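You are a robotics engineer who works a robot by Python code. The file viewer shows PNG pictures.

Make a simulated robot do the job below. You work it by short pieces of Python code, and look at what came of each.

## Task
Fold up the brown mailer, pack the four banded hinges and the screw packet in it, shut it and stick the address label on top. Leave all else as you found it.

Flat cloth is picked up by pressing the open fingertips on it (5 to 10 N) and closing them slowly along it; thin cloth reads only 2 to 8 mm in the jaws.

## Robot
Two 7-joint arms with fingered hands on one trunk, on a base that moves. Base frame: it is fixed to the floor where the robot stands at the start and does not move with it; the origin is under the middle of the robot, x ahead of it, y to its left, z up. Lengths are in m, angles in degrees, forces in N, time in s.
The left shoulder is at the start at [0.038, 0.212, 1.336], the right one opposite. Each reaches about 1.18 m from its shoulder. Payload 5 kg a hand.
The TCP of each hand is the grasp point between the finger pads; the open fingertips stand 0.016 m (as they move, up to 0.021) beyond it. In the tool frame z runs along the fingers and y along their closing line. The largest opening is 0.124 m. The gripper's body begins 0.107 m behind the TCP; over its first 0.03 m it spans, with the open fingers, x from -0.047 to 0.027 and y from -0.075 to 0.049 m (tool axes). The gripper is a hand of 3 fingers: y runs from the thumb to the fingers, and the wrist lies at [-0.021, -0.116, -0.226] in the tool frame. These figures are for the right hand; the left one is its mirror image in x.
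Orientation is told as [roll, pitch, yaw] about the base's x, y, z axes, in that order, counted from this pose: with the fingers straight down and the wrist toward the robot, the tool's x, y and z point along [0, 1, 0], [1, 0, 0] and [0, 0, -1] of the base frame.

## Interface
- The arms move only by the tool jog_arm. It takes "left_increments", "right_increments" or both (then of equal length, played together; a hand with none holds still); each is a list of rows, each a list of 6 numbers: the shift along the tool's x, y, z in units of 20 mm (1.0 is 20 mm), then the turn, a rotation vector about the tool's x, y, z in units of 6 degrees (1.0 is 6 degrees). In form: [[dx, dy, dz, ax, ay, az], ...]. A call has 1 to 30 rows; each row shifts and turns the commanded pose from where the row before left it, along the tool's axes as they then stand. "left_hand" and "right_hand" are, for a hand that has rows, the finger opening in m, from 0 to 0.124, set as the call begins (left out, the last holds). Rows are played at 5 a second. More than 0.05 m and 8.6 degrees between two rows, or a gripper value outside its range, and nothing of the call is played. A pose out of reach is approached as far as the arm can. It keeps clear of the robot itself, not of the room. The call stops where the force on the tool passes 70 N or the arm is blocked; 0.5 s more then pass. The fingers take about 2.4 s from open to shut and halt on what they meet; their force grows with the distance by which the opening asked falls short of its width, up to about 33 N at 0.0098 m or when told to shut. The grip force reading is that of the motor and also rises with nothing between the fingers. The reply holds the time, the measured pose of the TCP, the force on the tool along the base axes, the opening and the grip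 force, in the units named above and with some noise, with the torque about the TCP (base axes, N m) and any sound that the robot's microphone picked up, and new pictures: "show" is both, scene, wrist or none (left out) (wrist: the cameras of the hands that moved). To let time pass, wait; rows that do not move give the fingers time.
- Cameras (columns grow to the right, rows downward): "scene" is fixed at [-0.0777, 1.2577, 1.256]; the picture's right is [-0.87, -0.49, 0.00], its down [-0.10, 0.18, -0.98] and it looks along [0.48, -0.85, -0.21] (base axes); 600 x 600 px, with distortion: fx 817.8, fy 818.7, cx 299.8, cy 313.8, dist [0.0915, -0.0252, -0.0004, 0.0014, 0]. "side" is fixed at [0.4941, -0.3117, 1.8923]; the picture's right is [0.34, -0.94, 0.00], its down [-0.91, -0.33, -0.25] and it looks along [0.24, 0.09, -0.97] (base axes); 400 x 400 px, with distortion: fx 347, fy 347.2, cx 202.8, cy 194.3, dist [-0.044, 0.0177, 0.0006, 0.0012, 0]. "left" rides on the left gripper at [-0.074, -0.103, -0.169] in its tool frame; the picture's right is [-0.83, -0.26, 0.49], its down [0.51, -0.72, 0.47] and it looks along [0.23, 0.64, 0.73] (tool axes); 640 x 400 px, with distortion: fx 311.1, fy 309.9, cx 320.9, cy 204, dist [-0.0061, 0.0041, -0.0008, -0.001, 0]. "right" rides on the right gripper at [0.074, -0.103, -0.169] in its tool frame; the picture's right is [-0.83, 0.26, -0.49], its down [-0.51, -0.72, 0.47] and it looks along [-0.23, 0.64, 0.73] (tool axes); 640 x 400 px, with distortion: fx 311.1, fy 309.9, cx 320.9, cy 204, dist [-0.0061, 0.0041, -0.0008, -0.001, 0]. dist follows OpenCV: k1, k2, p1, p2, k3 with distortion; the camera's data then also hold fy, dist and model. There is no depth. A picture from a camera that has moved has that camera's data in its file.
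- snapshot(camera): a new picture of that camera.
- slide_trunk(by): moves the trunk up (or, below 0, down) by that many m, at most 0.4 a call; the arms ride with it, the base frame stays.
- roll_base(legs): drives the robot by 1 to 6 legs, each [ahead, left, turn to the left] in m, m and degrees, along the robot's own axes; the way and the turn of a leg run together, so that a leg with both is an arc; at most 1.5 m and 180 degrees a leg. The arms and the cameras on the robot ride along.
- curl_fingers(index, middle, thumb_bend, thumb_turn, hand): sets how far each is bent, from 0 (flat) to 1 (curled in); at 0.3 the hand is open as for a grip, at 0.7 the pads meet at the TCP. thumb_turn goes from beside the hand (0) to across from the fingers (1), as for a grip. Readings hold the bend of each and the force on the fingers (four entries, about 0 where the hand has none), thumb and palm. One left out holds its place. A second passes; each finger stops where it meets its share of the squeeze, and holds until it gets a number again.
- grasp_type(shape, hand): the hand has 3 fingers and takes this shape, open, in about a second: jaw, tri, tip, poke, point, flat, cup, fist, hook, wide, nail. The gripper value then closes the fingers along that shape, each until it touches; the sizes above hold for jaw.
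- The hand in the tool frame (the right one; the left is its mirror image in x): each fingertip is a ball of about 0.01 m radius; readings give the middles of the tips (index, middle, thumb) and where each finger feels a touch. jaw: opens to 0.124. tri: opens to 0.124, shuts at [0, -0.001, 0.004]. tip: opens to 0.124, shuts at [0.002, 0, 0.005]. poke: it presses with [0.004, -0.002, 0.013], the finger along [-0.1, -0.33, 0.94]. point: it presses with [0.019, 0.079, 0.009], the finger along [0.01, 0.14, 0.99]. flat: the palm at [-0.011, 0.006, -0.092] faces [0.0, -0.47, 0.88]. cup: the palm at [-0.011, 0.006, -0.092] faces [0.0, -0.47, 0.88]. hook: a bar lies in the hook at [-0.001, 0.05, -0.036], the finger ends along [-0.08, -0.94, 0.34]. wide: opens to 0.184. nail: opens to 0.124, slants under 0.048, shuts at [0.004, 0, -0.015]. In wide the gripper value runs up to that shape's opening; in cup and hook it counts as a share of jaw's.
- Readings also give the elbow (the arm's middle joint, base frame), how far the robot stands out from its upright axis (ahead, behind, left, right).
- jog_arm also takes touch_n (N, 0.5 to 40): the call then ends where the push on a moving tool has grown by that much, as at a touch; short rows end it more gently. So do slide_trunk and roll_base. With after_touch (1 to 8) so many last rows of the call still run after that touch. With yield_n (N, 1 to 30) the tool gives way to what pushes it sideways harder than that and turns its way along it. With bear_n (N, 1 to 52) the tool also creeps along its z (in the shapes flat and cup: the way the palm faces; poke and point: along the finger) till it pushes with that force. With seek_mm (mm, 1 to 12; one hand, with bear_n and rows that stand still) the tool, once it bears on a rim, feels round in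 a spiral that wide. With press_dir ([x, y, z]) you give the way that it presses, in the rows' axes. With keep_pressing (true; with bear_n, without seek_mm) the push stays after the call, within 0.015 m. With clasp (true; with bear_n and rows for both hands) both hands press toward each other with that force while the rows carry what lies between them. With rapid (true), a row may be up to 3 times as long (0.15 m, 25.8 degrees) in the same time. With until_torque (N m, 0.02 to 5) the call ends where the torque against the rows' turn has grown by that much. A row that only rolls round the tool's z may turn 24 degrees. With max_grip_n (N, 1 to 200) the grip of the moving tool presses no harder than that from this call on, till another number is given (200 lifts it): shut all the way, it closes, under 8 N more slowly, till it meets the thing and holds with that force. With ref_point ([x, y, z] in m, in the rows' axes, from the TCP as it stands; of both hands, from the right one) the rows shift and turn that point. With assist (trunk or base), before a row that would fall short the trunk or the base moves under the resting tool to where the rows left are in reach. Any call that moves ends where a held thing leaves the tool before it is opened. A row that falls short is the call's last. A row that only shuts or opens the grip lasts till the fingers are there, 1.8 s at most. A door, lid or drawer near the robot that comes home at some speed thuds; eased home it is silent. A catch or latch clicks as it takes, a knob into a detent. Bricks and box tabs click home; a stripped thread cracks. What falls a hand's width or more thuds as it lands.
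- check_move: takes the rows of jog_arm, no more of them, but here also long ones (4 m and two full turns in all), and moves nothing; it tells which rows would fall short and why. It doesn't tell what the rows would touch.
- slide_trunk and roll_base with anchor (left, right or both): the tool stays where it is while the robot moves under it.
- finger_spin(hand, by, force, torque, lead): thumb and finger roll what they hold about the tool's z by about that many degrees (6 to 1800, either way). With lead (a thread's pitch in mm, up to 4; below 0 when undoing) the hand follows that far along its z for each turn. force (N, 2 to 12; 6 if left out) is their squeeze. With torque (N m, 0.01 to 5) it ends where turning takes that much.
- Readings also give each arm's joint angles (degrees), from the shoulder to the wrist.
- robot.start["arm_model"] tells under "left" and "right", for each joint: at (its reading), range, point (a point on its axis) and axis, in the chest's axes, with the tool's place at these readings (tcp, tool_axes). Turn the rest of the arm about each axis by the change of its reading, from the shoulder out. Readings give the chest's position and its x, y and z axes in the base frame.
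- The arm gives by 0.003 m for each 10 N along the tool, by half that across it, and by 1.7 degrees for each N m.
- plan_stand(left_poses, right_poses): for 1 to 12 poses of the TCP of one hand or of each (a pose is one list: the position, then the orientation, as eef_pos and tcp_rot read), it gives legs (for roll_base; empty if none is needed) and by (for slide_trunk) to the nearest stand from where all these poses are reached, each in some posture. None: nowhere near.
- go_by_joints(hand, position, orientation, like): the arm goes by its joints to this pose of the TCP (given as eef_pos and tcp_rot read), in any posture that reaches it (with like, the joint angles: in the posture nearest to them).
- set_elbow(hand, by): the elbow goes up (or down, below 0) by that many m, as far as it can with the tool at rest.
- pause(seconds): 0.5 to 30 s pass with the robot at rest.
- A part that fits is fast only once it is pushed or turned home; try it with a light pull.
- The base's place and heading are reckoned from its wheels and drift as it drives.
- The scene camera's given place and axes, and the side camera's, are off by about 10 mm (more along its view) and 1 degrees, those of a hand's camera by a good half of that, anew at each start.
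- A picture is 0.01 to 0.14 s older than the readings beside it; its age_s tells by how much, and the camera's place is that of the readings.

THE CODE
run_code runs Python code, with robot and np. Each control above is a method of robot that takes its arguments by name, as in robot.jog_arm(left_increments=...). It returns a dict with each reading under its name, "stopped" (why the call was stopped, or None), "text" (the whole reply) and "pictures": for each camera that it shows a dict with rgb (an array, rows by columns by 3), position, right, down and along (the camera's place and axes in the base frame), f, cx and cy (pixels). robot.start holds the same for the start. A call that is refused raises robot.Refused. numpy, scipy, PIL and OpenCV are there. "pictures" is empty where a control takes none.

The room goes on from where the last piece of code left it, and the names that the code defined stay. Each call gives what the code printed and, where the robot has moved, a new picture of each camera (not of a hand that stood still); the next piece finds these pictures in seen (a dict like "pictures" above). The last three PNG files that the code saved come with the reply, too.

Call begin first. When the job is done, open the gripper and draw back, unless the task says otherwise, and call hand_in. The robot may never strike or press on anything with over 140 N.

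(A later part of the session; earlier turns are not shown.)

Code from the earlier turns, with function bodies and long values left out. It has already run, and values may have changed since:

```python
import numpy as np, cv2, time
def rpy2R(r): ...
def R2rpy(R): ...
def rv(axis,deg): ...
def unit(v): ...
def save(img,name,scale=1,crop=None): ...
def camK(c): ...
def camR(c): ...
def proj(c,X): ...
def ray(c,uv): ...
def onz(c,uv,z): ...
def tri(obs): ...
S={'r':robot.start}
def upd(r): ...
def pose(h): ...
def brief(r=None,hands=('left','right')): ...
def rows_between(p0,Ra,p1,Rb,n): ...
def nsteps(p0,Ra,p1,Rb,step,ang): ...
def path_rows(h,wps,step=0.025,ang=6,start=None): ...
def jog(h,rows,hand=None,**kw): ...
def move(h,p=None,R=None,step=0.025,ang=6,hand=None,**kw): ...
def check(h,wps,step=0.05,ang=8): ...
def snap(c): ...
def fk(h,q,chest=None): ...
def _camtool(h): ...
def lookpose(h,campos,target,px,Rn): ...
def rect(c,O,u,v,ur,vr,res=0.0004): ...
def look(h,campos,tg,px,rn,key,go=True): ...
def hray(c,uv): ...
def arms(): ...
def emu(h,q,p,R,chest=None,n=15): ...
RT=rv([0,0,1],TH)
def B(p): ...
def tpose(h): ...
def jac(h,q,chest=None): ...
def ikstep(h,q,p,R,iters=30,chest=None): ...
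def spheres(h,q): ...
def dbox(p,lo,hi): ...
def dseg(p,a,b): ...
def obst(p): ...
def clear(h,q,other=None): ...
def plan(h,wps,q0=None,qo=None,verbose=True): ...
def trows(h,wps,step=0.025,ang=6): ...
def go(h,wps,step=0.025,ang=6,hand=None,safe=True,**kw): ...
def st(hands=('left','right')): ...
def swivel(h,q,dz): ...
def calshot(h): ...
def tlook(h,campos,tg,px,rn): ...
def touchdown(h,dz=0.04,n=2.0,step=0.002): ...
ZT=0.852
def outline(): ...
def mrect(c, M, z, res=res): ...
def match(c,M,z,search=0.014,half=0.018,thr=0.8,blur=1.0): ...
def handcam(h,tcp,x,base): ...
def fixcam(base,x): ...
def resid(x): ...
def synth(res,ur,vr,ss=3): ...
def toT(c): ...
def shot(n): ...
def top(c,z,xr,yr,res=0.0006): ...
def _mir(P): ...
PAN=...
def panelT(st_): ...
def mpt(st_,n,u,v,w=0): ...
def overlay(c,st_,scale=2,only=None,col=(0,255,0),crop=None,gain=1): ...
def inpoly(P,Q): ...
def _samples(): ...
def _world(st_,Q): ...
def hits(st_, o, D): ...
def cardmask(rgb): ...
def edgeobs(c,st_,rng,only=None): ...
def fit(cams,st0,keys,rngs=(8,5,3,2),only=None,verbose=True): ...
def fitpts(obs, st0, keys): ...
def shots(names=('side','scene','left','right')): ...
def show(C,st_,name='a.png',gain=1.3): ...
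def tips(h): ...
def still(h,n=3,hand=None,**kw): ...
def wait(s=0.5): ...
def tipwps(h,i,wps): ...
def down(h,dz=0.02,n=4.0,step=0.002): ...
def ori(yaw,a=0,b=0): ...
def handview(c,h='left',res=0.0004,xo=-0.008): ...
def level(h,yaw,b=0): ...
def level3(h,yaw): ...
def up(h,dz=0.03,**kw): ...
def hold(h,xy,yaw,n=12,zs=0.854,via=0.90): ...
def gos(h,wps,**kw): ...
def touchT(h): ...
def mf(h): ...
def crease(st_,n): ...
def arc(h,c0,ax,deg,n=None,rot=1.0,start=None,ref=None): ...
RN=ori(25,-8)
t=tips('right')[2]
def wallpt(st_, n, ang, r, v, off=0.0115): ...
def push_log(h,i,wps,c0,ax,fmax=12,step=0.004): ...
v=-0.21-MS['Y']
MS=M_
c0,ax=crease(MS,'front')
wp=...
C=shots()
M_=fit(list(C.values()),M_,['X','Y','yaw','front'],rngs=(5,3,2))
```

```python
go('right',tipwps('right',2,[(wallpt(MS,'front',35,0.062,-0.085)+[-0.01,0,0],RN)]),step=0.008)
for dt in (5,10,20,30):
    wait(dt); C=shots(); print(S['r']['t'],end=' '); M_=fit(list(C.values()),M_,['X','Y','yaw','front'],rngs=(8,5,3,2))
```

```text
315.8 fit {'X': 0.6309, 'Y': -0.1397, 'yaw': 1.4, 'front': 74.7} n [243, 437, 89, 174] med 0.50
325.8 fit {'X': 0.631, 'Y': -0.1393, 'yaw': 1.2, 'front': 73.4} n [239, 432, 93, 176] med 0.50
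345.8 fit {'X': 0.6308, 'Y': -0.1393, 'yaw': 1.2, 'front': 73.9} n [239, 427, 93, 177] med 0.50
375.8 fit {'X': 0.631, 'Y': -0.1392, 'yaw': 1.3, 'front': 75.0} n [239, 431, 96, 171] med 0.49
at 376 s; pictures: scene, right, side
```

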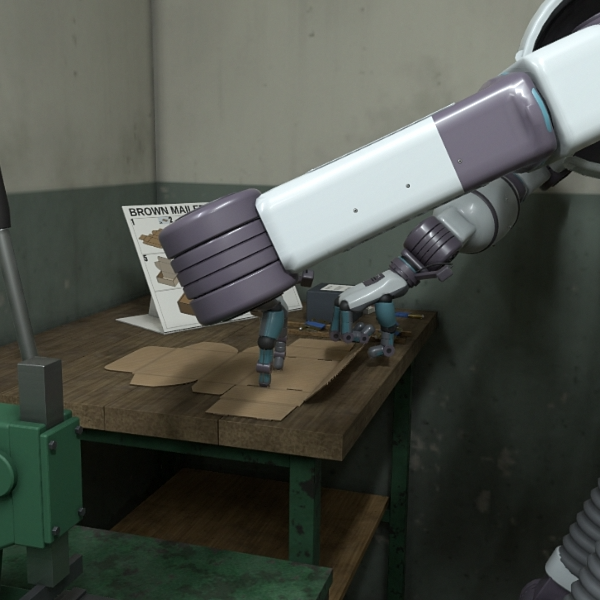

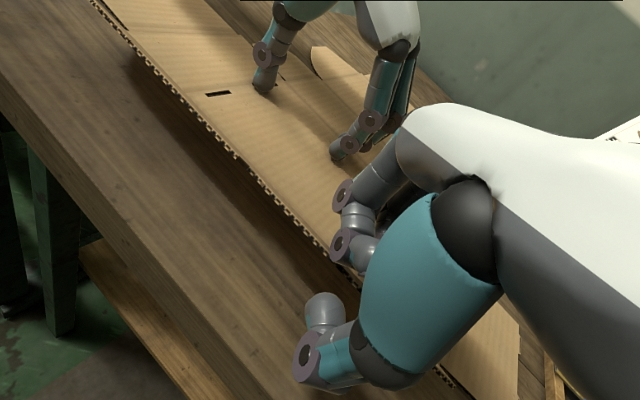

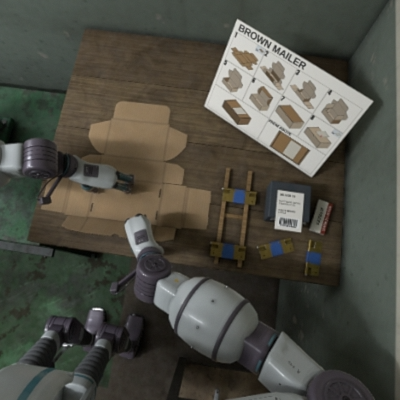

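```python
st(('right',))
def scan(cams,st0,key,vals,keys=None):
    out=[]
    for v_ in vals:
        s2={**st0,key:v_}; sc_=0
        for c in cams:
            i,uv,nn,w=edgeobs(c,s2,2.0); sc_+=w.sum()
        out.append(sc_)
    out=np.array(out); b=vals[int(out.argmax())]; print('scan',key,'best',b,np.round(out-out.min()).astype(int).tolist()); return {**st0,key:float(b)}
C=shots(); cams=list(C.values())
M_=scan(cams,{**MS},'front',np.arange(20,100,3)); M_=fit(cams,M_,['X','Y','yaw','front'],rngs=(4,2))
t=tips('right')[2]; go('right',tipwps('right',2,[(t+[0.0,0,0.03],RN),(t+[0.0,-0.02,0.07],RN)]),step=0.008)
for dt in (0.5,5,10,20):
    wait(dt); C=shots(); cams=list(C.values()); print(S['r']['t'],end=' '); M_=scan(cams,M_,'front',np.arange(30,80,3)); M_=fit(cams,M_,['X','Y','yaw','front'],rngs=(4,2))
show(C,M_)
```

```text
t=375.8 stop=None
  R p=[ 0.5352 -0.2144  0.8694] rpy=[-0.1 -8.1 25.3] F=[0.4 0.1 0.6] w=0.0299 g=0.4 ff=[0.7, 0.0, 0.1, 0.0, 0.0, 0.0] el=[ 0.23 -0.66  1.24] q=[54, 78, -81, 140, 7, -44, 66]
  extra: {'left_still pressing with': 20, 'left_touch': [None, [0.0108, 0.049, 0.0158], [-0.0049, -0.0562, 0.0136]], 'right_touch': [[0.0109, -0.0138, -0.0341], None, None]}
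scan front best 41 [0, 10, 125, 129, 123, 137, 142, 152, 104, 73, 86, 62, 55, 55, 54, 46, 45, 53, 52, 31, 27, 35, 36, 55, 19, 15, 18]
fit {'X': 0.6318, 'Y': -0.1386, 'yaw': 1.1, 'front': 40.4} n [256, 465, 111, 199] med 0.39
plan right: err 0.0082 room 0.049 ('upper', 'rack') other 0.112 ('palm', 'palm') jmarg 1(j4) q=[44, 84, -62, 143, 20, -43, 58] elbow=[ 0.19 -0.68  1.27]
Traceback (most recent call last):
  File "code52", line 13, in <module>
    t=tips('right')[2]; go('right',tipwps('right',2,[(t+[0.0,0,0.03],RN),(t+[0.0,-0.02,0.07],RN)]),step=0.008)
                        ~~^^^^^^^^^^^^^^^^^^^^^^^^^^^^^^^^^^^^^^^^^^^^^^^^^^^^^^^^^^^^^^^^^^^^^^^^^^^^^^^^^^^^
RuntimeError: unsafe plan
at 376 s; pictures: none, as the robot has not moved
```

```python
MS={**MS,**{k:M_[k] for k in ('X','Y','yaw')}}; c0,ax=crease(MS,'front')
wp=[[(wallpt(MS,'front',a,0.056,-0.088),ori(25-15*max(0,(a-70)/65),-8)) for a in np.linspace(a0,a1,5)[1:]] for a0,a1 in [(35,70),(70,100),(100,118),(118,135)]]
plan('right',tipwps('right',2,sum(wp,[])))
push_log('right',2,wp,c0,ax)
wait(3); print(mf('right'),S['r']['right_finger forces'])
C=shots(); cams=list(C.values()); M_=scan(cams,MS,'front',np.arange(115,145,3)); M_=fit(cams,M_,['X','Y','yaw','front'],rngs=(4,2))
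RN=ori(15,-8)
go('right',tipwps('right',2,[(wallpt(MS,'front',a,0.060,-0.088),RN) for a in (125,115,105,95,88)]+[(wallpt(MS,'front',85,0.10,-0.088),RN)]),step=0.006)
t0=S['r']['t']
for dt in (0.5,3,6,10,20):
    wait(dt); C=shots(); cams=list(C.values()); print(S['r']['t']-t0,end=' '); M_=scan(cams,M_,'front',np.arange(70,115,3)); M_=fit(cams,M_,['X','Y','yaw','front'],rngs=(4,2))
show(C,M_)
```

```text
plan right: err 0.0001 room 0.058 ('upper', 'rack') other 0.068 ('palm', 'palm') jmarg 6(j4) q=[60, 70, -77, 133, 15, -57, 72] elbow=[ 0.28 -0.64  1.2 ]
[ 0.5368 -0.2264  0.9022] F [-0.9 -0.3 -1. ] [0.1, 0.0, 0.0, 0.0, 1.2, 0.1] tq 0.070 
[ 0.5677 -0.2276  0.9111] F [-3.8 -0.4 -0.8] [0.1, 0.0, 0.1, 0.0, 3.6, 0.0] tq 0.176 
[ 0.5826 -0.2275  0.909 ] F [-3.9 -0.1  0.3] [0.1, 0.1, 0.1, 0.0, 3.5, 0.1] tq 0.187 
[ 0.5989 -0.2284  0.9043] F [-4.8  0.2  2. ] [0.1, 0.1, 0.1, 0.0, 4.4, 0.0] tq 0.278 
[-4.   0.4  1.7] [0.0, 0.0, 0.0, 0.0, 3.9, 0.0]
scan front best 133 [2, 0, 6, 16, 42, 59, 61, 54, 48, 47]
fit {'X': 0.6322, 'Y': -0.1389, 'yaw': 1.4, 'front': 130.7} n [243, 445, 76, 128] med 0.42
0.5 scan front best 103 [1, 7, 0, 2, 13, 12, 24, 10, 25, 41, 79, 91, 71, 47, 36]
fit {'X': 0.6325, 'Y': -0.1377, 'yaw': 1.3, 'front': 102.2} n [256, 448, 107, 176] med 0.39
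3.5 scan front best 103 [4, 12, 0, 1, 12, 11, 26, 9, 29, 43, 85, 90, 67, 50, 35]
fit {'X': 0.6326, 'Y': -0.1376, 'yaw': 1.2, 'front': 102.0} n [260, 457, 100, 175] med 0.39
9.5 scan front best 103 [4, 12, 0, 0, 12, 12, 24, 10, 31, 43, 84, 89, 68, 50, 34]
fit {'X': 0.6328, 'Y': -0.1379, 'yaw': 1.3, 'front': 102.0} n [259, 454, 92, 177] med 0.37
19.5 scan front best 103 [4, 11, 0, 1, 13, 15, 24, 11, 33, 45, 92, 95, 68, 46, 40]
fit {'X': 0.6323, 'Y': -0.1382, 'yaw': 1.4, 'front': 103.2} n [260, 448, 136, 175] med 0.39
39.5 scan front best 103 [3, 10, 0, 1, 13, 14, 19, 17, 34, 46, 83, 97, 73, 41, 41]
fit {'X': 0.6323, 'Y': -0.1382, 'yaw': 1.4, 'front': 103.3} n [257, 445, 136, 174] med 0.42
at 435 s; pictures: scene, right, side, a.png
```

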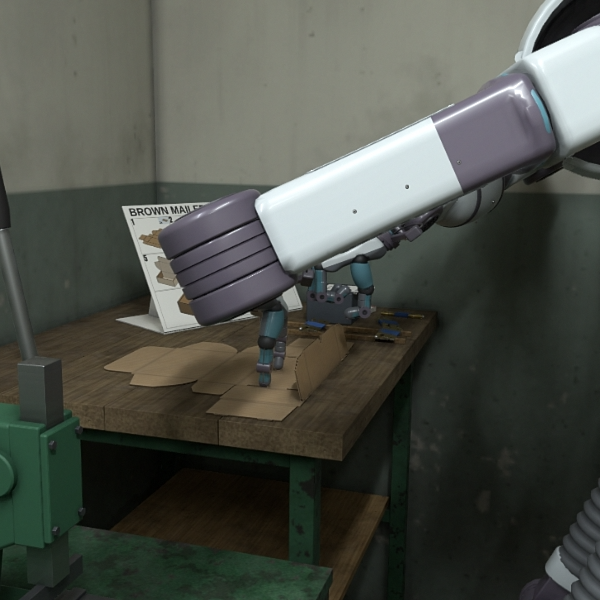

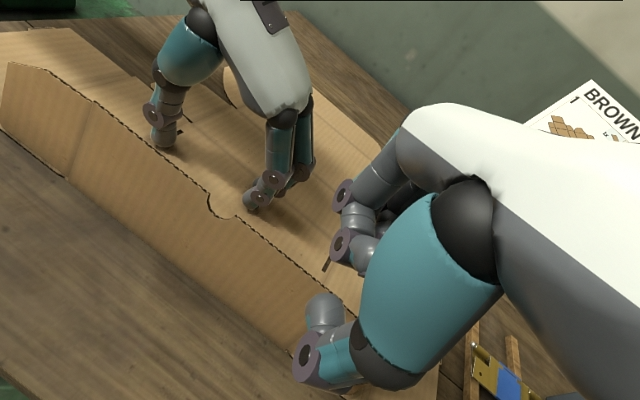

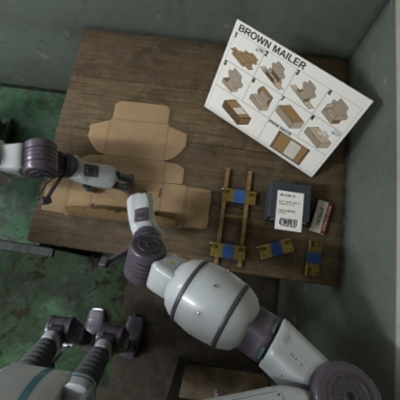

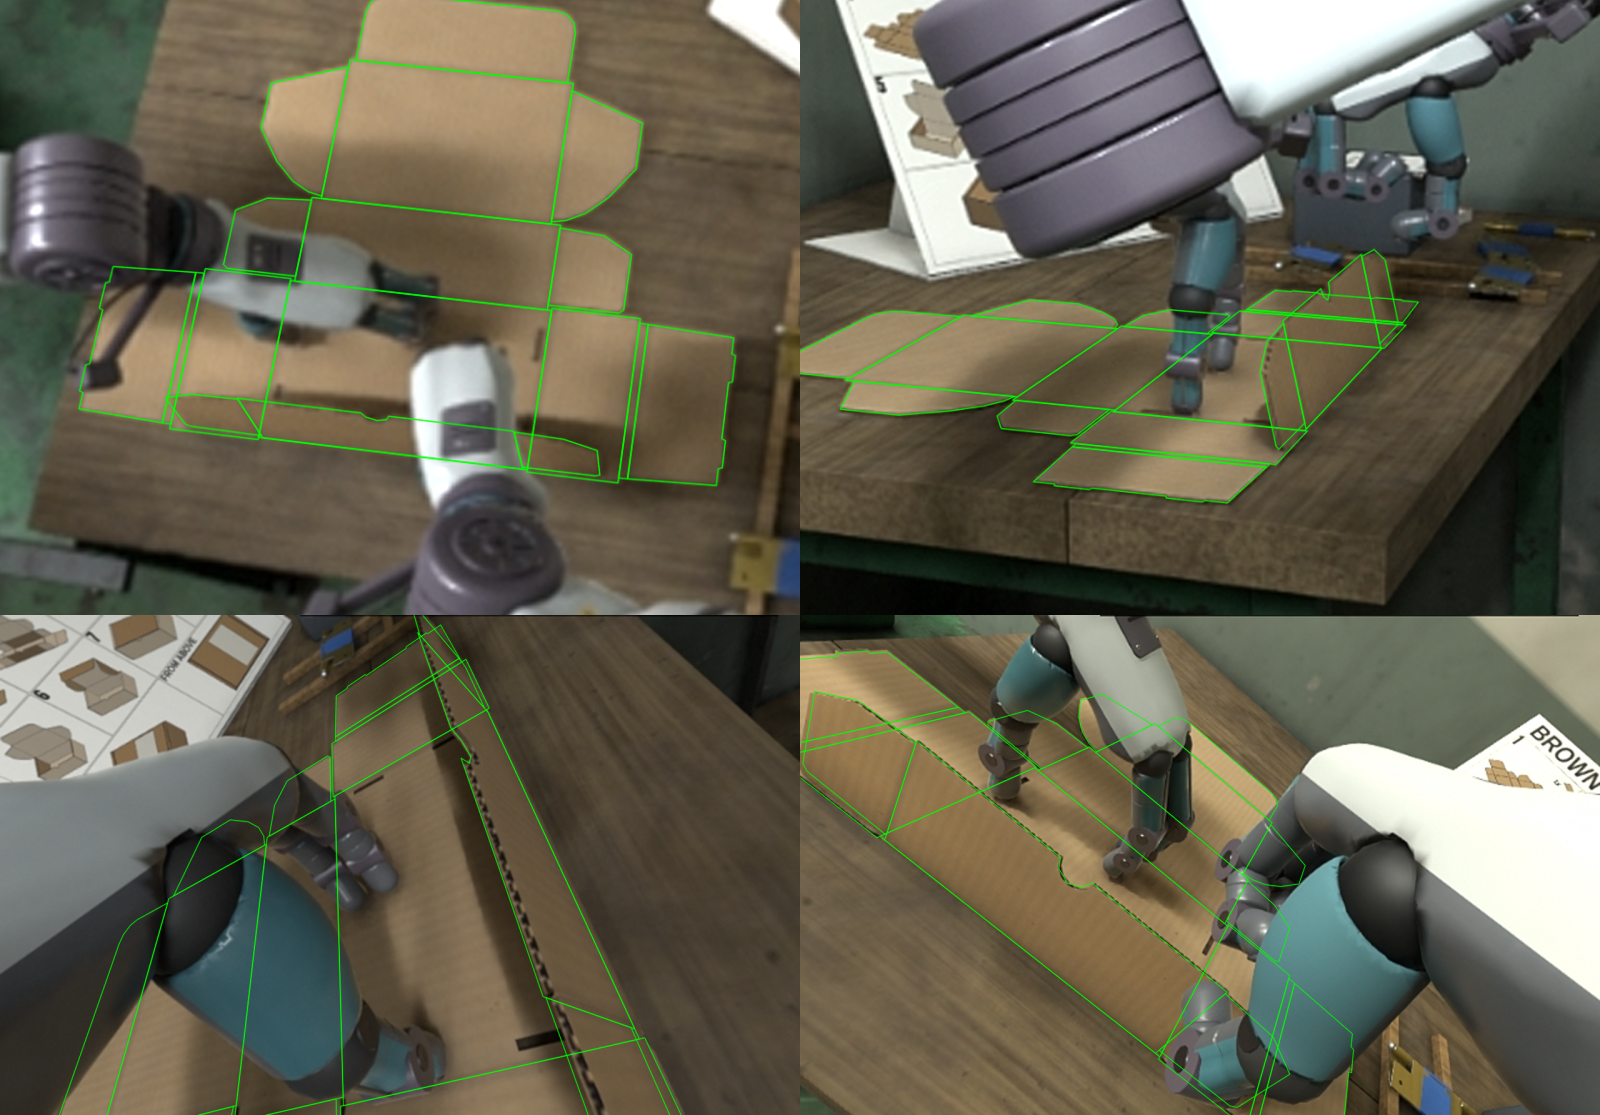

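```python
MS={**M_,'fearL':0,'fearR':0}
t=tips('right')[2]; go('right',tipwps('right',2,[(t+[0.02,0,0.02],ori(5,5))]),step=0.01)
upd(robot.grasp_type(shape='jaw',hand='right')); still('right',5,0.04); print(S['r']['right_fingertips'])
def pinchpose(st_,ang,r,v):
    R=rv([0,0,1],st_['yaw'])@ori(0,ang-90); p=wallpt(st_,'front',ang,r,v,off=0.0005)
    return p,R
p,R=pinchpose(MS,102.5,0.058,-0.06); p2,_=pinchpose(MS,102.5,0.10,-0.06)
plan('right',[(p2,R),(p,R),pinchpose(MS,62,0.058,-0.06)])
gos('right',[(p2,R),(p,R)],step=0.01); st(('right',))
still('right',6,0.0,max_grip_n=8); st(('right',))
```

```text
[[0.007, 0.0289, 0.0046], [-0.0151, 0.0303, 0.0052], [-0.0004, -0.0313, 0.0024]]
plan right: err 0.0208 room 0.013 ('elbow', 'rack') other 0.054 ('palm', 'palm') jmarg 1(j4) q=[9, 63, -45, 143, -31, -65, 82] elbow=[ 0.14 -0.62  1.09]
t=443.1 stop=None
  R p=[ 0.5827 -0.1983  0.9121] rpy=[ 0.2 12.7  1.5] F=[-0.6  1.1 -0.7] w=0.0405 g=0.1 ff=[0.0, 0.1, 0.0, 0.0, 0.0, 0.0] el=[ 0.33 -0.62  1.2 ] q=[68, 64, -76, 135, 42, -78, 71]
  extra: {'left_still pressing with': 20, 'left_touch': [None, [0.0109, 0.0491, 0.016], [-0.0044, -0.0571, 0.014]]}
t=446.4 stop=None
  R p=[ 0.5828 -0.1984  0.9119] rpy=[ 0.3 12.6  1.3] F=[ 0.2 -0.4  0.3] w=0.0004 g=7.9 ff=[5.4, 0.8, 0.0, 0.0, 6.0, 0.1] el=[ 0.33 -0.62  1.2 ] q=[68, 64, -76, 135, 41, -78, 71]
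  extra: {'left_still pressing with': 20, 'left_touch': [None, [0.0113, 0.0486, 0.0162], [-0.0036, -0.057, 0.014]], 'right_touch': [[0.0093, -0.0029, 0.0054], [-0.0159, -0.0028, 0.0036], [0.0004, -0.006, 0.0034]]}
at 446 s; pictures: scene, right, side
```

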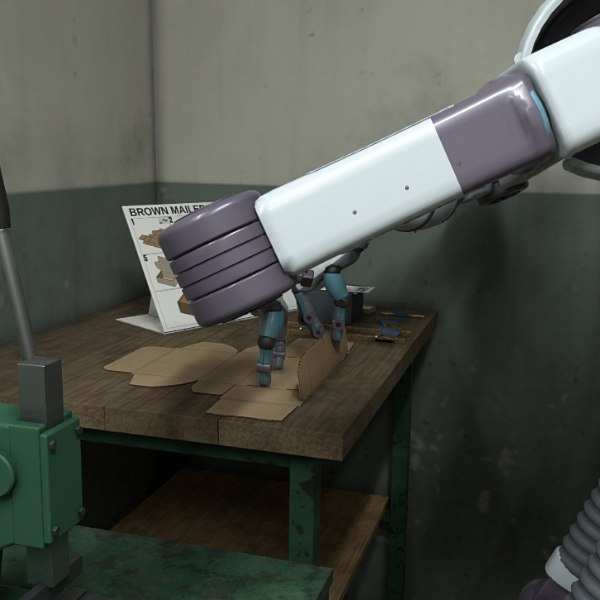

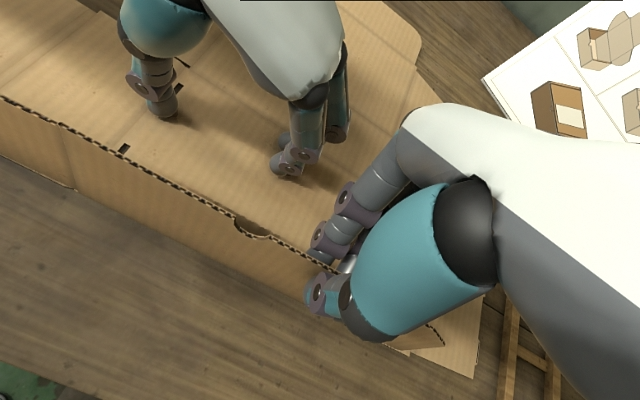

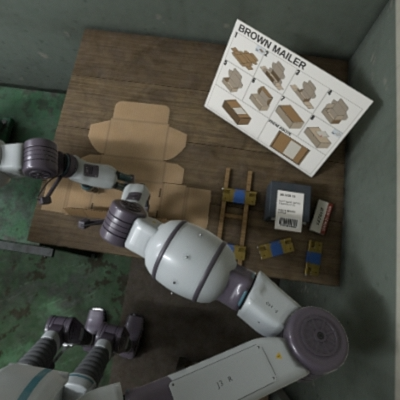

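```python
up('left',0.022); print(tips('left')[:,2])
def both(wl,wr,step=0.01,ang=3,**kw):
    pl,Rl=pose('left'); pr,Rr=pose('right'); L=[];Rr_=[]
    for (a,A),(b,Bm) in zip(wl,wr):
        a=pl if a is None else B(a); A=Rl if A is None else RT@A; b=pr if b is None else B(b); Bm=Rr if Bm is None else RT@Bm
        n=max(nsteps(pl,Rl,a,A,step,ang),nsteps(pr,Rr,b,Bm,step,ang))
        L+=rows_between(pl,Rl,a,A,n); Rr_+=rows_between(pr,Rr,b,Bm,n); pl,Rl,pr,Rr=a,A,b,Bm
    f=lambda X:[[float(x) for x in r] for r in X]
    for i in range(0,len(L),30):
        r=upd(robot.jog_arm(left_increments=f(L[i:i+30]),right_increments=f(Rr_[i:i+30]),**kw))
        if r['stopped']: print('STOP',r['stopped']); break
    return r
def carry(h,st_,X,Y,yaw):
    p,R=tpose(h); Q=rv([0,0,1],yaw-st_['yaw']); return (np.array([X,Y,0])+Q@(p-[st_['X'],st_['Y'],0]),Q@R)
wl=carry('left',MS,0.71,-0.125,0); wr=carry('right',MS,0.71,-0.125,0)
plan('left',[wl]); plan('right',[wr])
both([wl],[wr],step=0.006); st()
C=shots(); cams=list(C.values()); M_=fit(cams,{**MS,'X':0.71,'Y':-0.125,'yaw':0},['X','Y','yaw','front'],rngs=(10,6,4,2)); show(C,M_)
```

```text
[0.8767 0.8768 0.8754]
plan left: err 0.0000 room 0.082 ('elbow', 'press') other 0.072 ('palm', 'palm') jmarg 41(j4) q=[81, 31, -85, 97, 80, -49, -20] elbow=[0.53 0.43 1.16]
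plan right: err 0.0000 room 0.086 ('upper', 'rack') other 0.029 ('palm', 'palm') jmarg 14(j4) q=[71, 58, -75, 126, 45, -79, 68] elbow=[ 0.38 -0.59  1.18]
t=451.4 stop=None
  L p=[ 0.7359 -0.0756  0.8794] rpy=[ -0.3  -0.6 -81.5] F=[ 0.1 -0.4  0.1] w=0.0820 g=0.1 ff=[0.0, 0.0, 0.0, 0.0, 0.1, 0.0] el=[0.53 0.43 1.16] q=[81, 31, -85, 97, 80, -49, -20]
  R p=[ 0.6579 -0.1832  0.9112] rpy=[ 0.2 12.8  0.5] F=[-1.1 -0.1  0. ] w=0.0001 g=8.2 ff=[4.3, 2.3, 0.0, 0.1, 6.3, 0.0] el=[ 0.38 -0.59  1.18] q=[70, 58, -74, 126, 45, -79, 67]
  extra: {'right_touch': [[0.0076, -0.0027, 0.0053], [-0.0159, -0.0022, 0.0036], [0.0015, -0.0063, 0.0037]]}
fit {'X': 0.7025, 'Y': -0.1211, 'yaw': 3.7, 'front': 102.1} n [194, 440, 103, 132] med 0.37
at 451 s; pictures: scene, right, left, side, a.png
```

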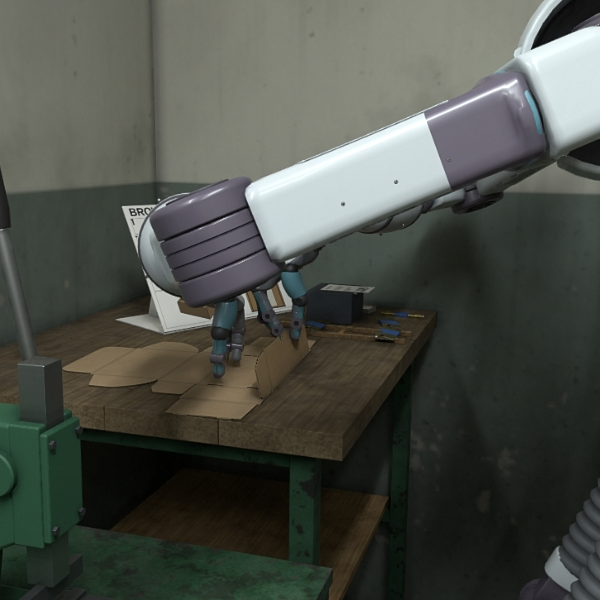

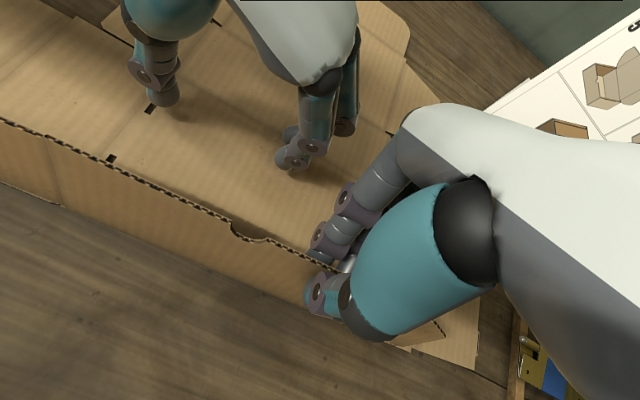

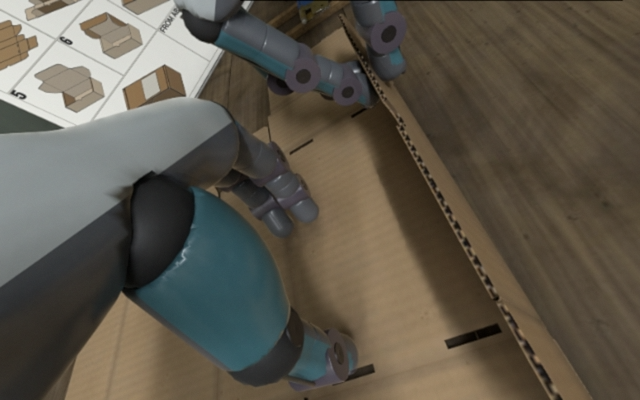

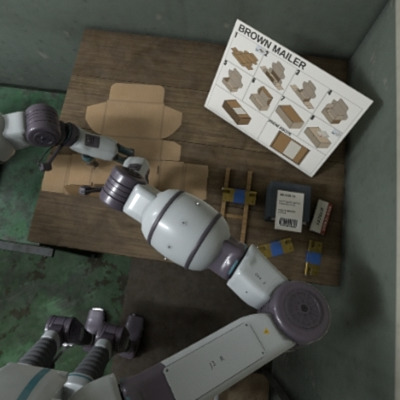

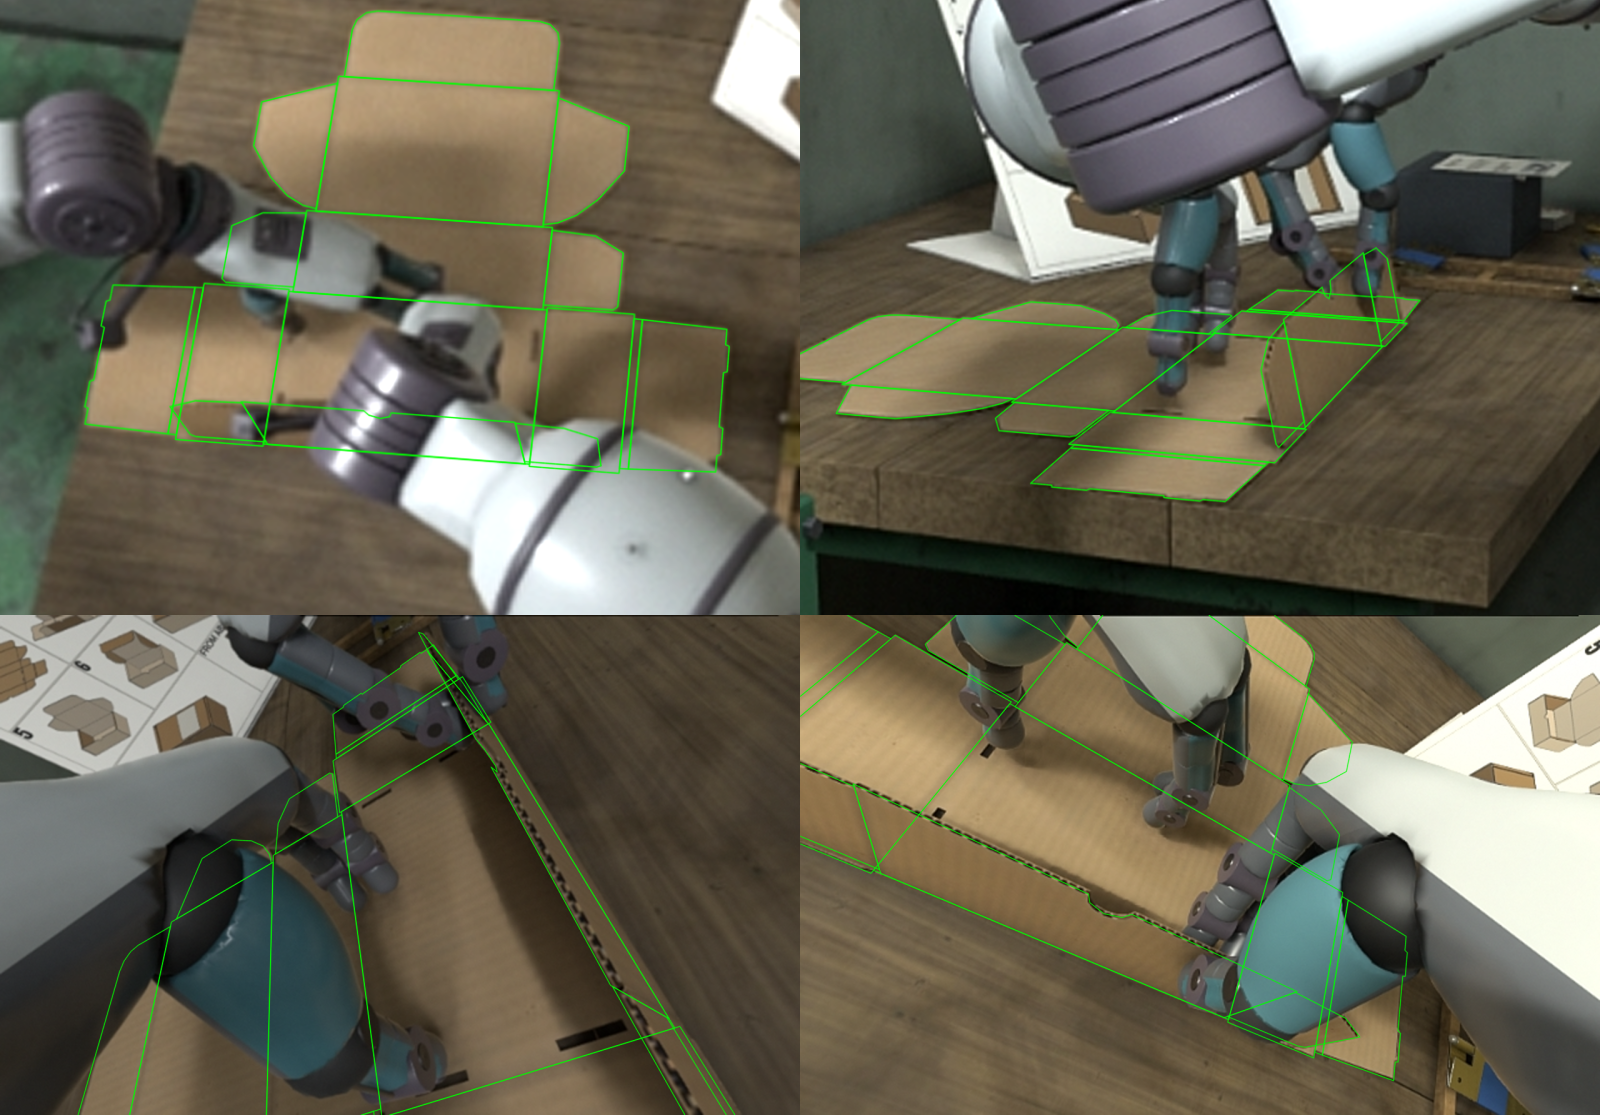

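```python
MS=M_
def mxy(st_,u,v,z=None):
    p=mpt({**st_,'pitch':0,'roll':0},'floor',u,v); 
    if z is not None: p[2]=ZT+z
    return p
hold('left',mxy(MS,0.025,0.055)[:2],-80+MS['yaw'],n=20,via=0.88)
c0,ax=crease(MS,'front')
def setwall(deg):
    wp=arc('right',c0,ax,deg,rot=0.4); plan('right',wp); go('right',wp,step=0.004); wait(1); print(mf('right'),S['r']['right_finger forces'])
    C=shots(); m=scan(list(C.values()),MS,'front',np.arange(55,110,3)); return fit(list(C.values()),m,['X','Y','yaw','front'],rngs=(4,2))
m=setwall(-34)
m=setwall(20)
still('right',5,0.04); wait()
C=shots(); m=scan(list(C.values()),m,'front',np.arange(70,110,3)); m=fit(list(C.values()),m,['X','Y','yaw','front'],rngs=(4,2))
```

```text
touched tips z [0.8653 0.8643 0.8653] F [0.3476 0.2829 0.12  ] [0.1, 0.4, 0.0, 0.0, 0.0, 0.0]
t=456.1 stop=None
  L p=[ 0.7226 -0.0669  0.8683] rpy=[  0.3  -0.3 -75.9] F=[-0.1  1.  16.5] w=0.0804 g=0.1 ff=[4.6, 7.4, 0.0, 0.0, 8.9, 0.0] el=[0.52 0.44 1.15] q=[80, 32, -86, 100, 72, -47, -10]
  extra: {'left_still pressing with': 20, 'left_touch': [[-0.0142, 0.0539, 0.0156], [0.0112, 0.0478, 0.0165], [-0.0053, -0.0573, 0.0153]], 'right_touch': [[0.0084, -0.0032, 0.0051], [-0.0158, -0.0014, 0.0043], [0.0015, -0.0059, 0.003]]}
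plan right: err 0.0000 room 0.078 ('upper', 'rack') other 0.057 ('palm', 'palm') jmarg 8(j4) q=[64, 63, -76, 136, 24, -74, 77] elbow=[ 0.33 -0.62  1.18]
[ 4.   1.5 -3.1] [5.7, 3.3, 0.1, 0.0, 6.3, 0.0]
scan front best 70 [38, 37, 55, 61, 88, 110, 42, 33, 27, 24, 38, 25, 13, 12, 16, 15, 4, 1, 0]
fit {'X': 0.7004, 'Y': -0.1218, 'yaw': 3.6, 'front': 70.9} n [252, 445, 111, 165] med 0.48
plan right: err 0.0000 room 0.079 ('upper', 'rack') other 0.065 ('palm', 'palm') jmarg 9(j4) q=[68, 60, -74, 130, 37, -77, 71] elbow=[ 0.36 -0.6   1.18]
[ 0.5  2.4 -2.8] [2.7, 3.2, 0.1, 0.0, 5.6, 0.0]
scan front best 85 [0, 9, 22, 16, 25, 23, 7, 23, 25, 36, 94, 63, 47, 35, 34, 25, 12, 8, 1]
fit {'X': 0.7008, 'Y': -0.1215, 'yaw': 3.5, 'front': 87.1} n [244, 449, 144, 136] med 0.42
scan front best 91 [9, 0, 14, 15, 24, 71, 83, 86, 49, 37, 41, 20, 9, 0]
fit {'X': 0.7009, 'Y': -0.1216, 'yaw': 3.5, 'front': 89.0} n [257, 441, 117, 129] med 0.43
at 466 s; pictures: scene, right, left, side
```

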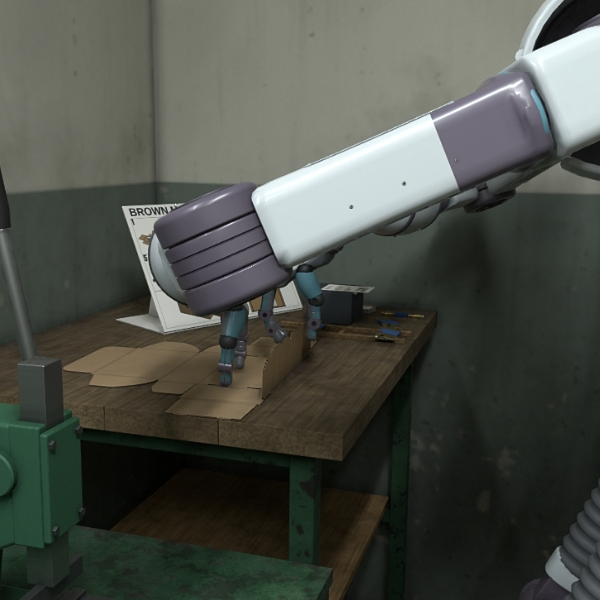

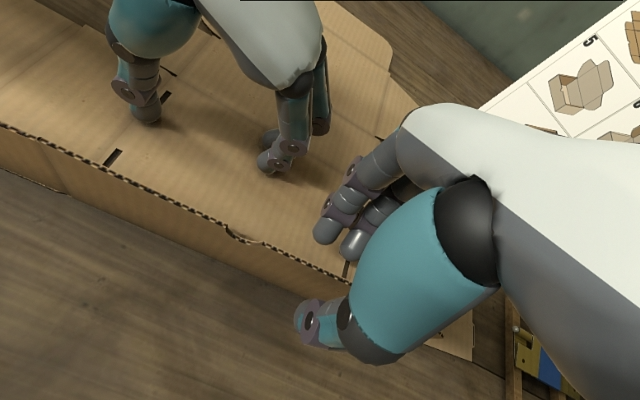

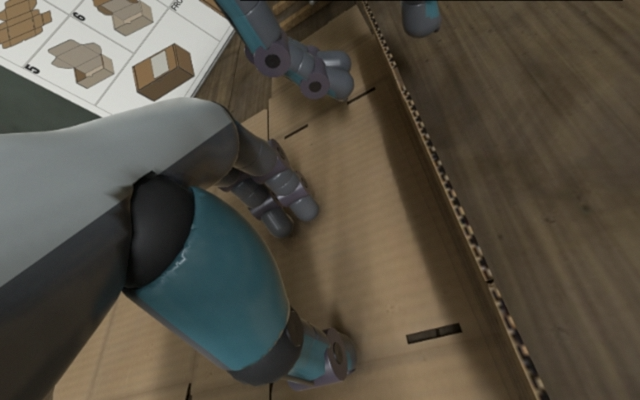

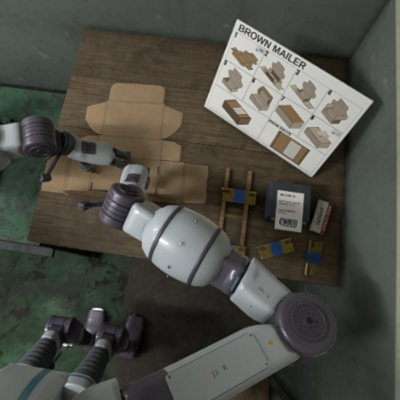

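```python
MS=m
lib7=r'''
def _two(a,b,l1,l2,side):
    d=b-a; L=np.linalg.norm(d); L2=min(L,l1+l2-1e-6); x=(l1*l1-l2*l2+L2*L2)/(2*L2); hh=np.sqrt(max(l1*l1-x*x,0)); e=d/L
    n=side-(side@e)*e; n/=np.linalg.norm(n); return a+e*x+n*hh
def fingers(h,ft=None,nail=False):
    ft=np.array(S['r'][h+'_fingertips'] if ft is None else ft,float); m=1 if h=='right' else -1; out=[]
    def chain(nm,P,rs):
        for k in range(len(P)-1):
            for s in np.linspace(0,1,5)[:-1]: out.append((nm+str(k),P[k]+(P[k+1]-P[k])*s,rs[k]+(rs[k+1]-rs[k])*s))
        out.append((nm+'tip',P[-1],rs[-1]))
    for i,nm in enumerate(('idx','mid')):
        t=ft[i]; M=np.array([(0.008,-0.02)[i]*m,0.038+0.002*i,-0.097-0.002*i]); d=np.linalg.norm((t-M)[1:])
        if t[2]<-0.03 and t[1]<0.02: psi=np.interp(t[2],[-0.07,-0.046,-0.03],[185,135,100])
        elif t[2]<-0.009 and t[1]<0.05: psi=75
        else: psi=np.interp(t[1],[0.0,0.05,0.072,0.08,0.11],[37,29,18,12,-25])
        D=t-0.019*np.array([0,-np.sin(np.radians(psi)),np.cos(np.radians(psi))])
        chain(nm,[M,_two(M,D,0.059+0.004*i,0.031+0.002*i,np.array([0,1,0.3])),D,t],[0.014,0.0115,0.0105,0.010])
    t=ft[2]; Cm=np.array([0.0,-0.037,-0.123])
    if t[2]<-0.013 and -0.045<t[1]<0.0 and abs(t[0])<0.02 and t[2]>-0.025: psi=72
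    else: psi=np.interp(t[1],[-0.097,-0.072,-0.05,-0.005,0.03],[-15,5,16,30,90])
    D=t-0.026*np.array([0,np.sin(np.radians(psi)),np.cos(np.radians(psi))])
    chain('thb',[Cm,_two(Cm,D,0.063,0.041,np.array([0.2*m,-1,0.3])),D,t],[0.021,0.016,0.0115,0.010])
    for s in np.linspace(0,1,6):
        c=np.array([0,0.028,-0.102])*(1-s)+np.array([0,-0.085,-0.165])*s
        for xx in (0.012,-0.02): out.append(('palm',c+[xx*m,0,0],0.018))
    out.append(('wrist',np.array([-0.021*m,-0.116,-0.226]),0.06)); out.append(('cam',np.array([0.074*m,-0.103,-0.175]),0.02)); out.append(('cam',np.array([0.04*m,-0.11,-0.19]),0.015))
    return out
def pdist(P,Q):
    P=np.array(P); d=np.full(len(Q),9.)
    for a,b in zip(P,np.roll(P,-1,0)):
        s=np.clip((Q[:,:2]-a)@(b-a)/((b-a)@(b-a)),0,1); d=np.minimum(d,np.linalg.norm(Q[:,:2]-a-s[:,None]*(b-a),axis=1))
    d[inpoly(P,Q[:,:2])]=0; return np.hypot(d,Q[:,2])
def handpts(h,pR=None,ft=None):
    p,R=tpose(h) if pR is None else pR; F=fingers(h,ft)
    return [f[0] for f in F],np.array([f[1] for f in F])@R.T+p,np.array([f[2] for f in F])
def gaps(h,st_,pR=None,ft=None,lim=0.008,skip=(),other=None):
    N,X,r=handpts(h,pR,ft); out={}
    for n,(R,t) in panelT(st_).items():
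        d=pdist(PAN[n][3],(X-t)@R+[0,0,0.001])-r-0.001
        for k in np.argsort(d):
            if d[k]>lim: break
            if any(N[k].startswith(s) for s in skip): continue
            out[n]=(N[k],round(d[k]*1000)); break
    d=X[:,2]-r-ZT; k=d.argmin()
    if d[k]<min(lim,0.004) and not any(N[k].startswith(s) for s in skip): out['table']=(N[k],round(d[k]*1000))
    if other is not None:
        N2,X2,r2=other; D=np.linalg.norm(X[:,None]-X2[None],axis=2)-r[:,None]-r2[None]; i,j=np.unravel_index(D.argmin(),D.shape)
        if D[i,j]<0.02: out['other']=(N[i],N2[j],round(D[i,j]*1000))
    return out
def mori(st_,yaw,a=0,b=0): return ori(yaw+st_['yaw'],a,b)
def mxy(st_,u,v,z=None):
    p=mpt({**st_,'pitch':0,'roll':0},'floor',u,v)
    if z is not None: p[2]=ZT+z
    return p
'''
open('/workdir/lib7.py','w').write(lib7); exec(lib7)
print(gaps('right',MS,lim=0.02,other=handpts('left')),gaps('left',MS,lim=0.02))
NAILFT={'right':[[0.0083,-0.016,-0.054],[-0.0133,-0.0042,-0.0562],[0.0031,-0.033,-0.0163]]}; NAILFT['left']=(np.array(NAILFT['right'])*[-1,1,1]).tolist()
def lidarc(st_,R0_,p0,betas,u=0.287):
    out=[]; T0=panelT(st_)['tuck']
    for b in betas:
        s2={**st_,'back':b,'lid':min(15,0.72*b),'tuck':min(2,0.1*b)}; T=panelT(s2)['tuck']; Q=T[0]@T0[0].T
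        out.append((Q@(p0-T0[1])+T[1],Q@R0_,s2))
    return out
for yw in (-55,-70,-85):
    RN=mori(MS,yw,8); p0=mxy(MS,0.287,0.099,0.0105)
    A=lidarc(MS,RN,p0,[0,10,20,30,40,50,55])
    plan('left',tipwps('left',NAILFT['left'][2],[(p0+[-0.1,0.05,0.12],RN),(p0+[0,0.02,0.05],RN)]+[(a,b) for a,b,c in A]))
```

```text
{'front': ('thbtip', 14)} {'floor': ('thbtip', 0), 'back': ('midtip', 9), 'sideL': ('thbtip', 2), 'table': ('thbtip', 2)}
plan left: err 0.0001 room 0.061 ('palm', 'table') other 0.079 ('wrist', 'cam') jmarg 31(j4) q=[73, 34, -80, 113, -26, -57, 36] elbow=[0.5  0.45 1.11]
plan left: err 0.0001 room 0.061 ('palm', 'table') other 0.084 ('wrist', 'cam') jmarg 30(j2) q=[75, 34, -81, 113, -17, -54, 18] elbow=[0.5  0.45 1.13]
plan left: err 0.0001 room 0.061 ('palm', 'table') other 0.087 ('wrist', 'cam') jmarg 26(j2) q=[80, 34, -84, 113, -6, -53, 2] elbow=[0.52 0.45 1.15]
at 466 s; pictures: none, as the robot has not moved
```

```python
up('left',0.10); 
go('left',[(mxy(MS,0.12,0.16,0.13),mori(MS,-70,8))])
still('right',6,0.124,max_grip_n=200); print(S['r']['right_fingertips'])
RH=mori(MS,10,6); tp=np.array(S['r']['right_fingertips']); fm=(tp[0]+tp[1])/2
w=tipwps('right',fm,[(mxy(MS,-0.008,-0.02,0.05),RH),(mxy(MS,-0.008,-0.02,0.02),RH)])
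plan('right',w); print([gaps('right',MS,x,lim=0.015) for x in w], gaps('right',{**MS,'back':122},tipwps('right',fm,[(mxy(MS,-0.008,-0.02,0.012),RH)])[0],lim=0.03))
gos('right',w,step=0.01); down('right',0.015,3); still('right',6,bear_n=22,keep_pressing=True); st(('right',))
upd(robot.grasp_type(shape='nail',hand='left')); still('left',5,0.045); upd(robot.curl_fingers(index=0.93,hand='left')); wait(); print(S['r']['left_fingertips'])
C=shots(); MS=fit(list(C.values()),MS,['X','Y','yaw','front'],rngs=(5,3,2))
RN=mori(MS,-75,8)
gos('left',tipwps('left',2,[(mxy(MS,0.285,0.112,0.08),RN),(mxy(MS,0.287,0.110,0.02),RN)])); st(('left',))
C=shots(); show(C,MS)
```

```text
[[0.0088, 0.0708, 0.004], [-0.016, 0.0706, 0.0046], [0.0002, -0.0716, 0.0021]]
plan right: err 0.0000 room 0.086 ('upper', 'rack') other 0.189 ('palm', 'palm') jmarg 12(j4) q=[67, 59, -78, 130, 34, -70, 62] elbow=[ 0.36 -0.6   1.17]
[{}, {'floor': ('midtip', 8)}] {'floor': ('midtip', 0), 'back': ('mid1', 12), 'lid': ('mid0', 1), 'tuck': ('palm', 21), 'table': ('midtip', 2)}
touched tips z [0.8654 0.8643 0.882 ] F [0.4417 0.15   0.7   ] [0.0, 1.6, 0.0, 0.0, 0.0, 0.0]
t=483.2 stop=None
  R p=[ 0.6259 -0.1549  0.8717] rpy=[-0.4  3.1 13.8] F=[-2.1 -0.5 15.5] w=0.1161 g=0.1 ff=[0.0, 20.3, 0.0, 0.1, 0.1, 0.1] el=[ 0.35 -0.6   1.16] q=[65, 60, -78, 130, 29, -68, 63]
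  extra: {'right_still pressing with': 22, 'right_touch': [None, [-0.0114, 0.0742, 0.0151], None]}
[[-0.0078, -0.0163, -0.0531], [0.0128, -0.004, -0.0568], [-0.0028, -0.0326, -0.0158]]
fit {'X': 0.701, 'Y': -0.1214, 'yaw': 3.7, 'front': 89.1} n [276, 412, 169, 186] med 0.42
t=495.2 stop=None
  L p=[ 0.9928 -0.0204  0.8519] rpy=[  0.1   8.  -71.2] F=[-0.1 -0.7 -0.8] w=0.0268 g=0.0 ff=[0.1, 0.1, 0.0, 0.1, 0.0, 0.0] el=[0.59 0.24 1.18] q=[86, 8, -76, 37, 91, -60, -50]
  extra: {'right_still pressing with': 22, 'right_touch': [None, [-0.0111, 0.075, 0.0153], None]}
at 495 s; pictures: scene, right, left, side, a.png
```

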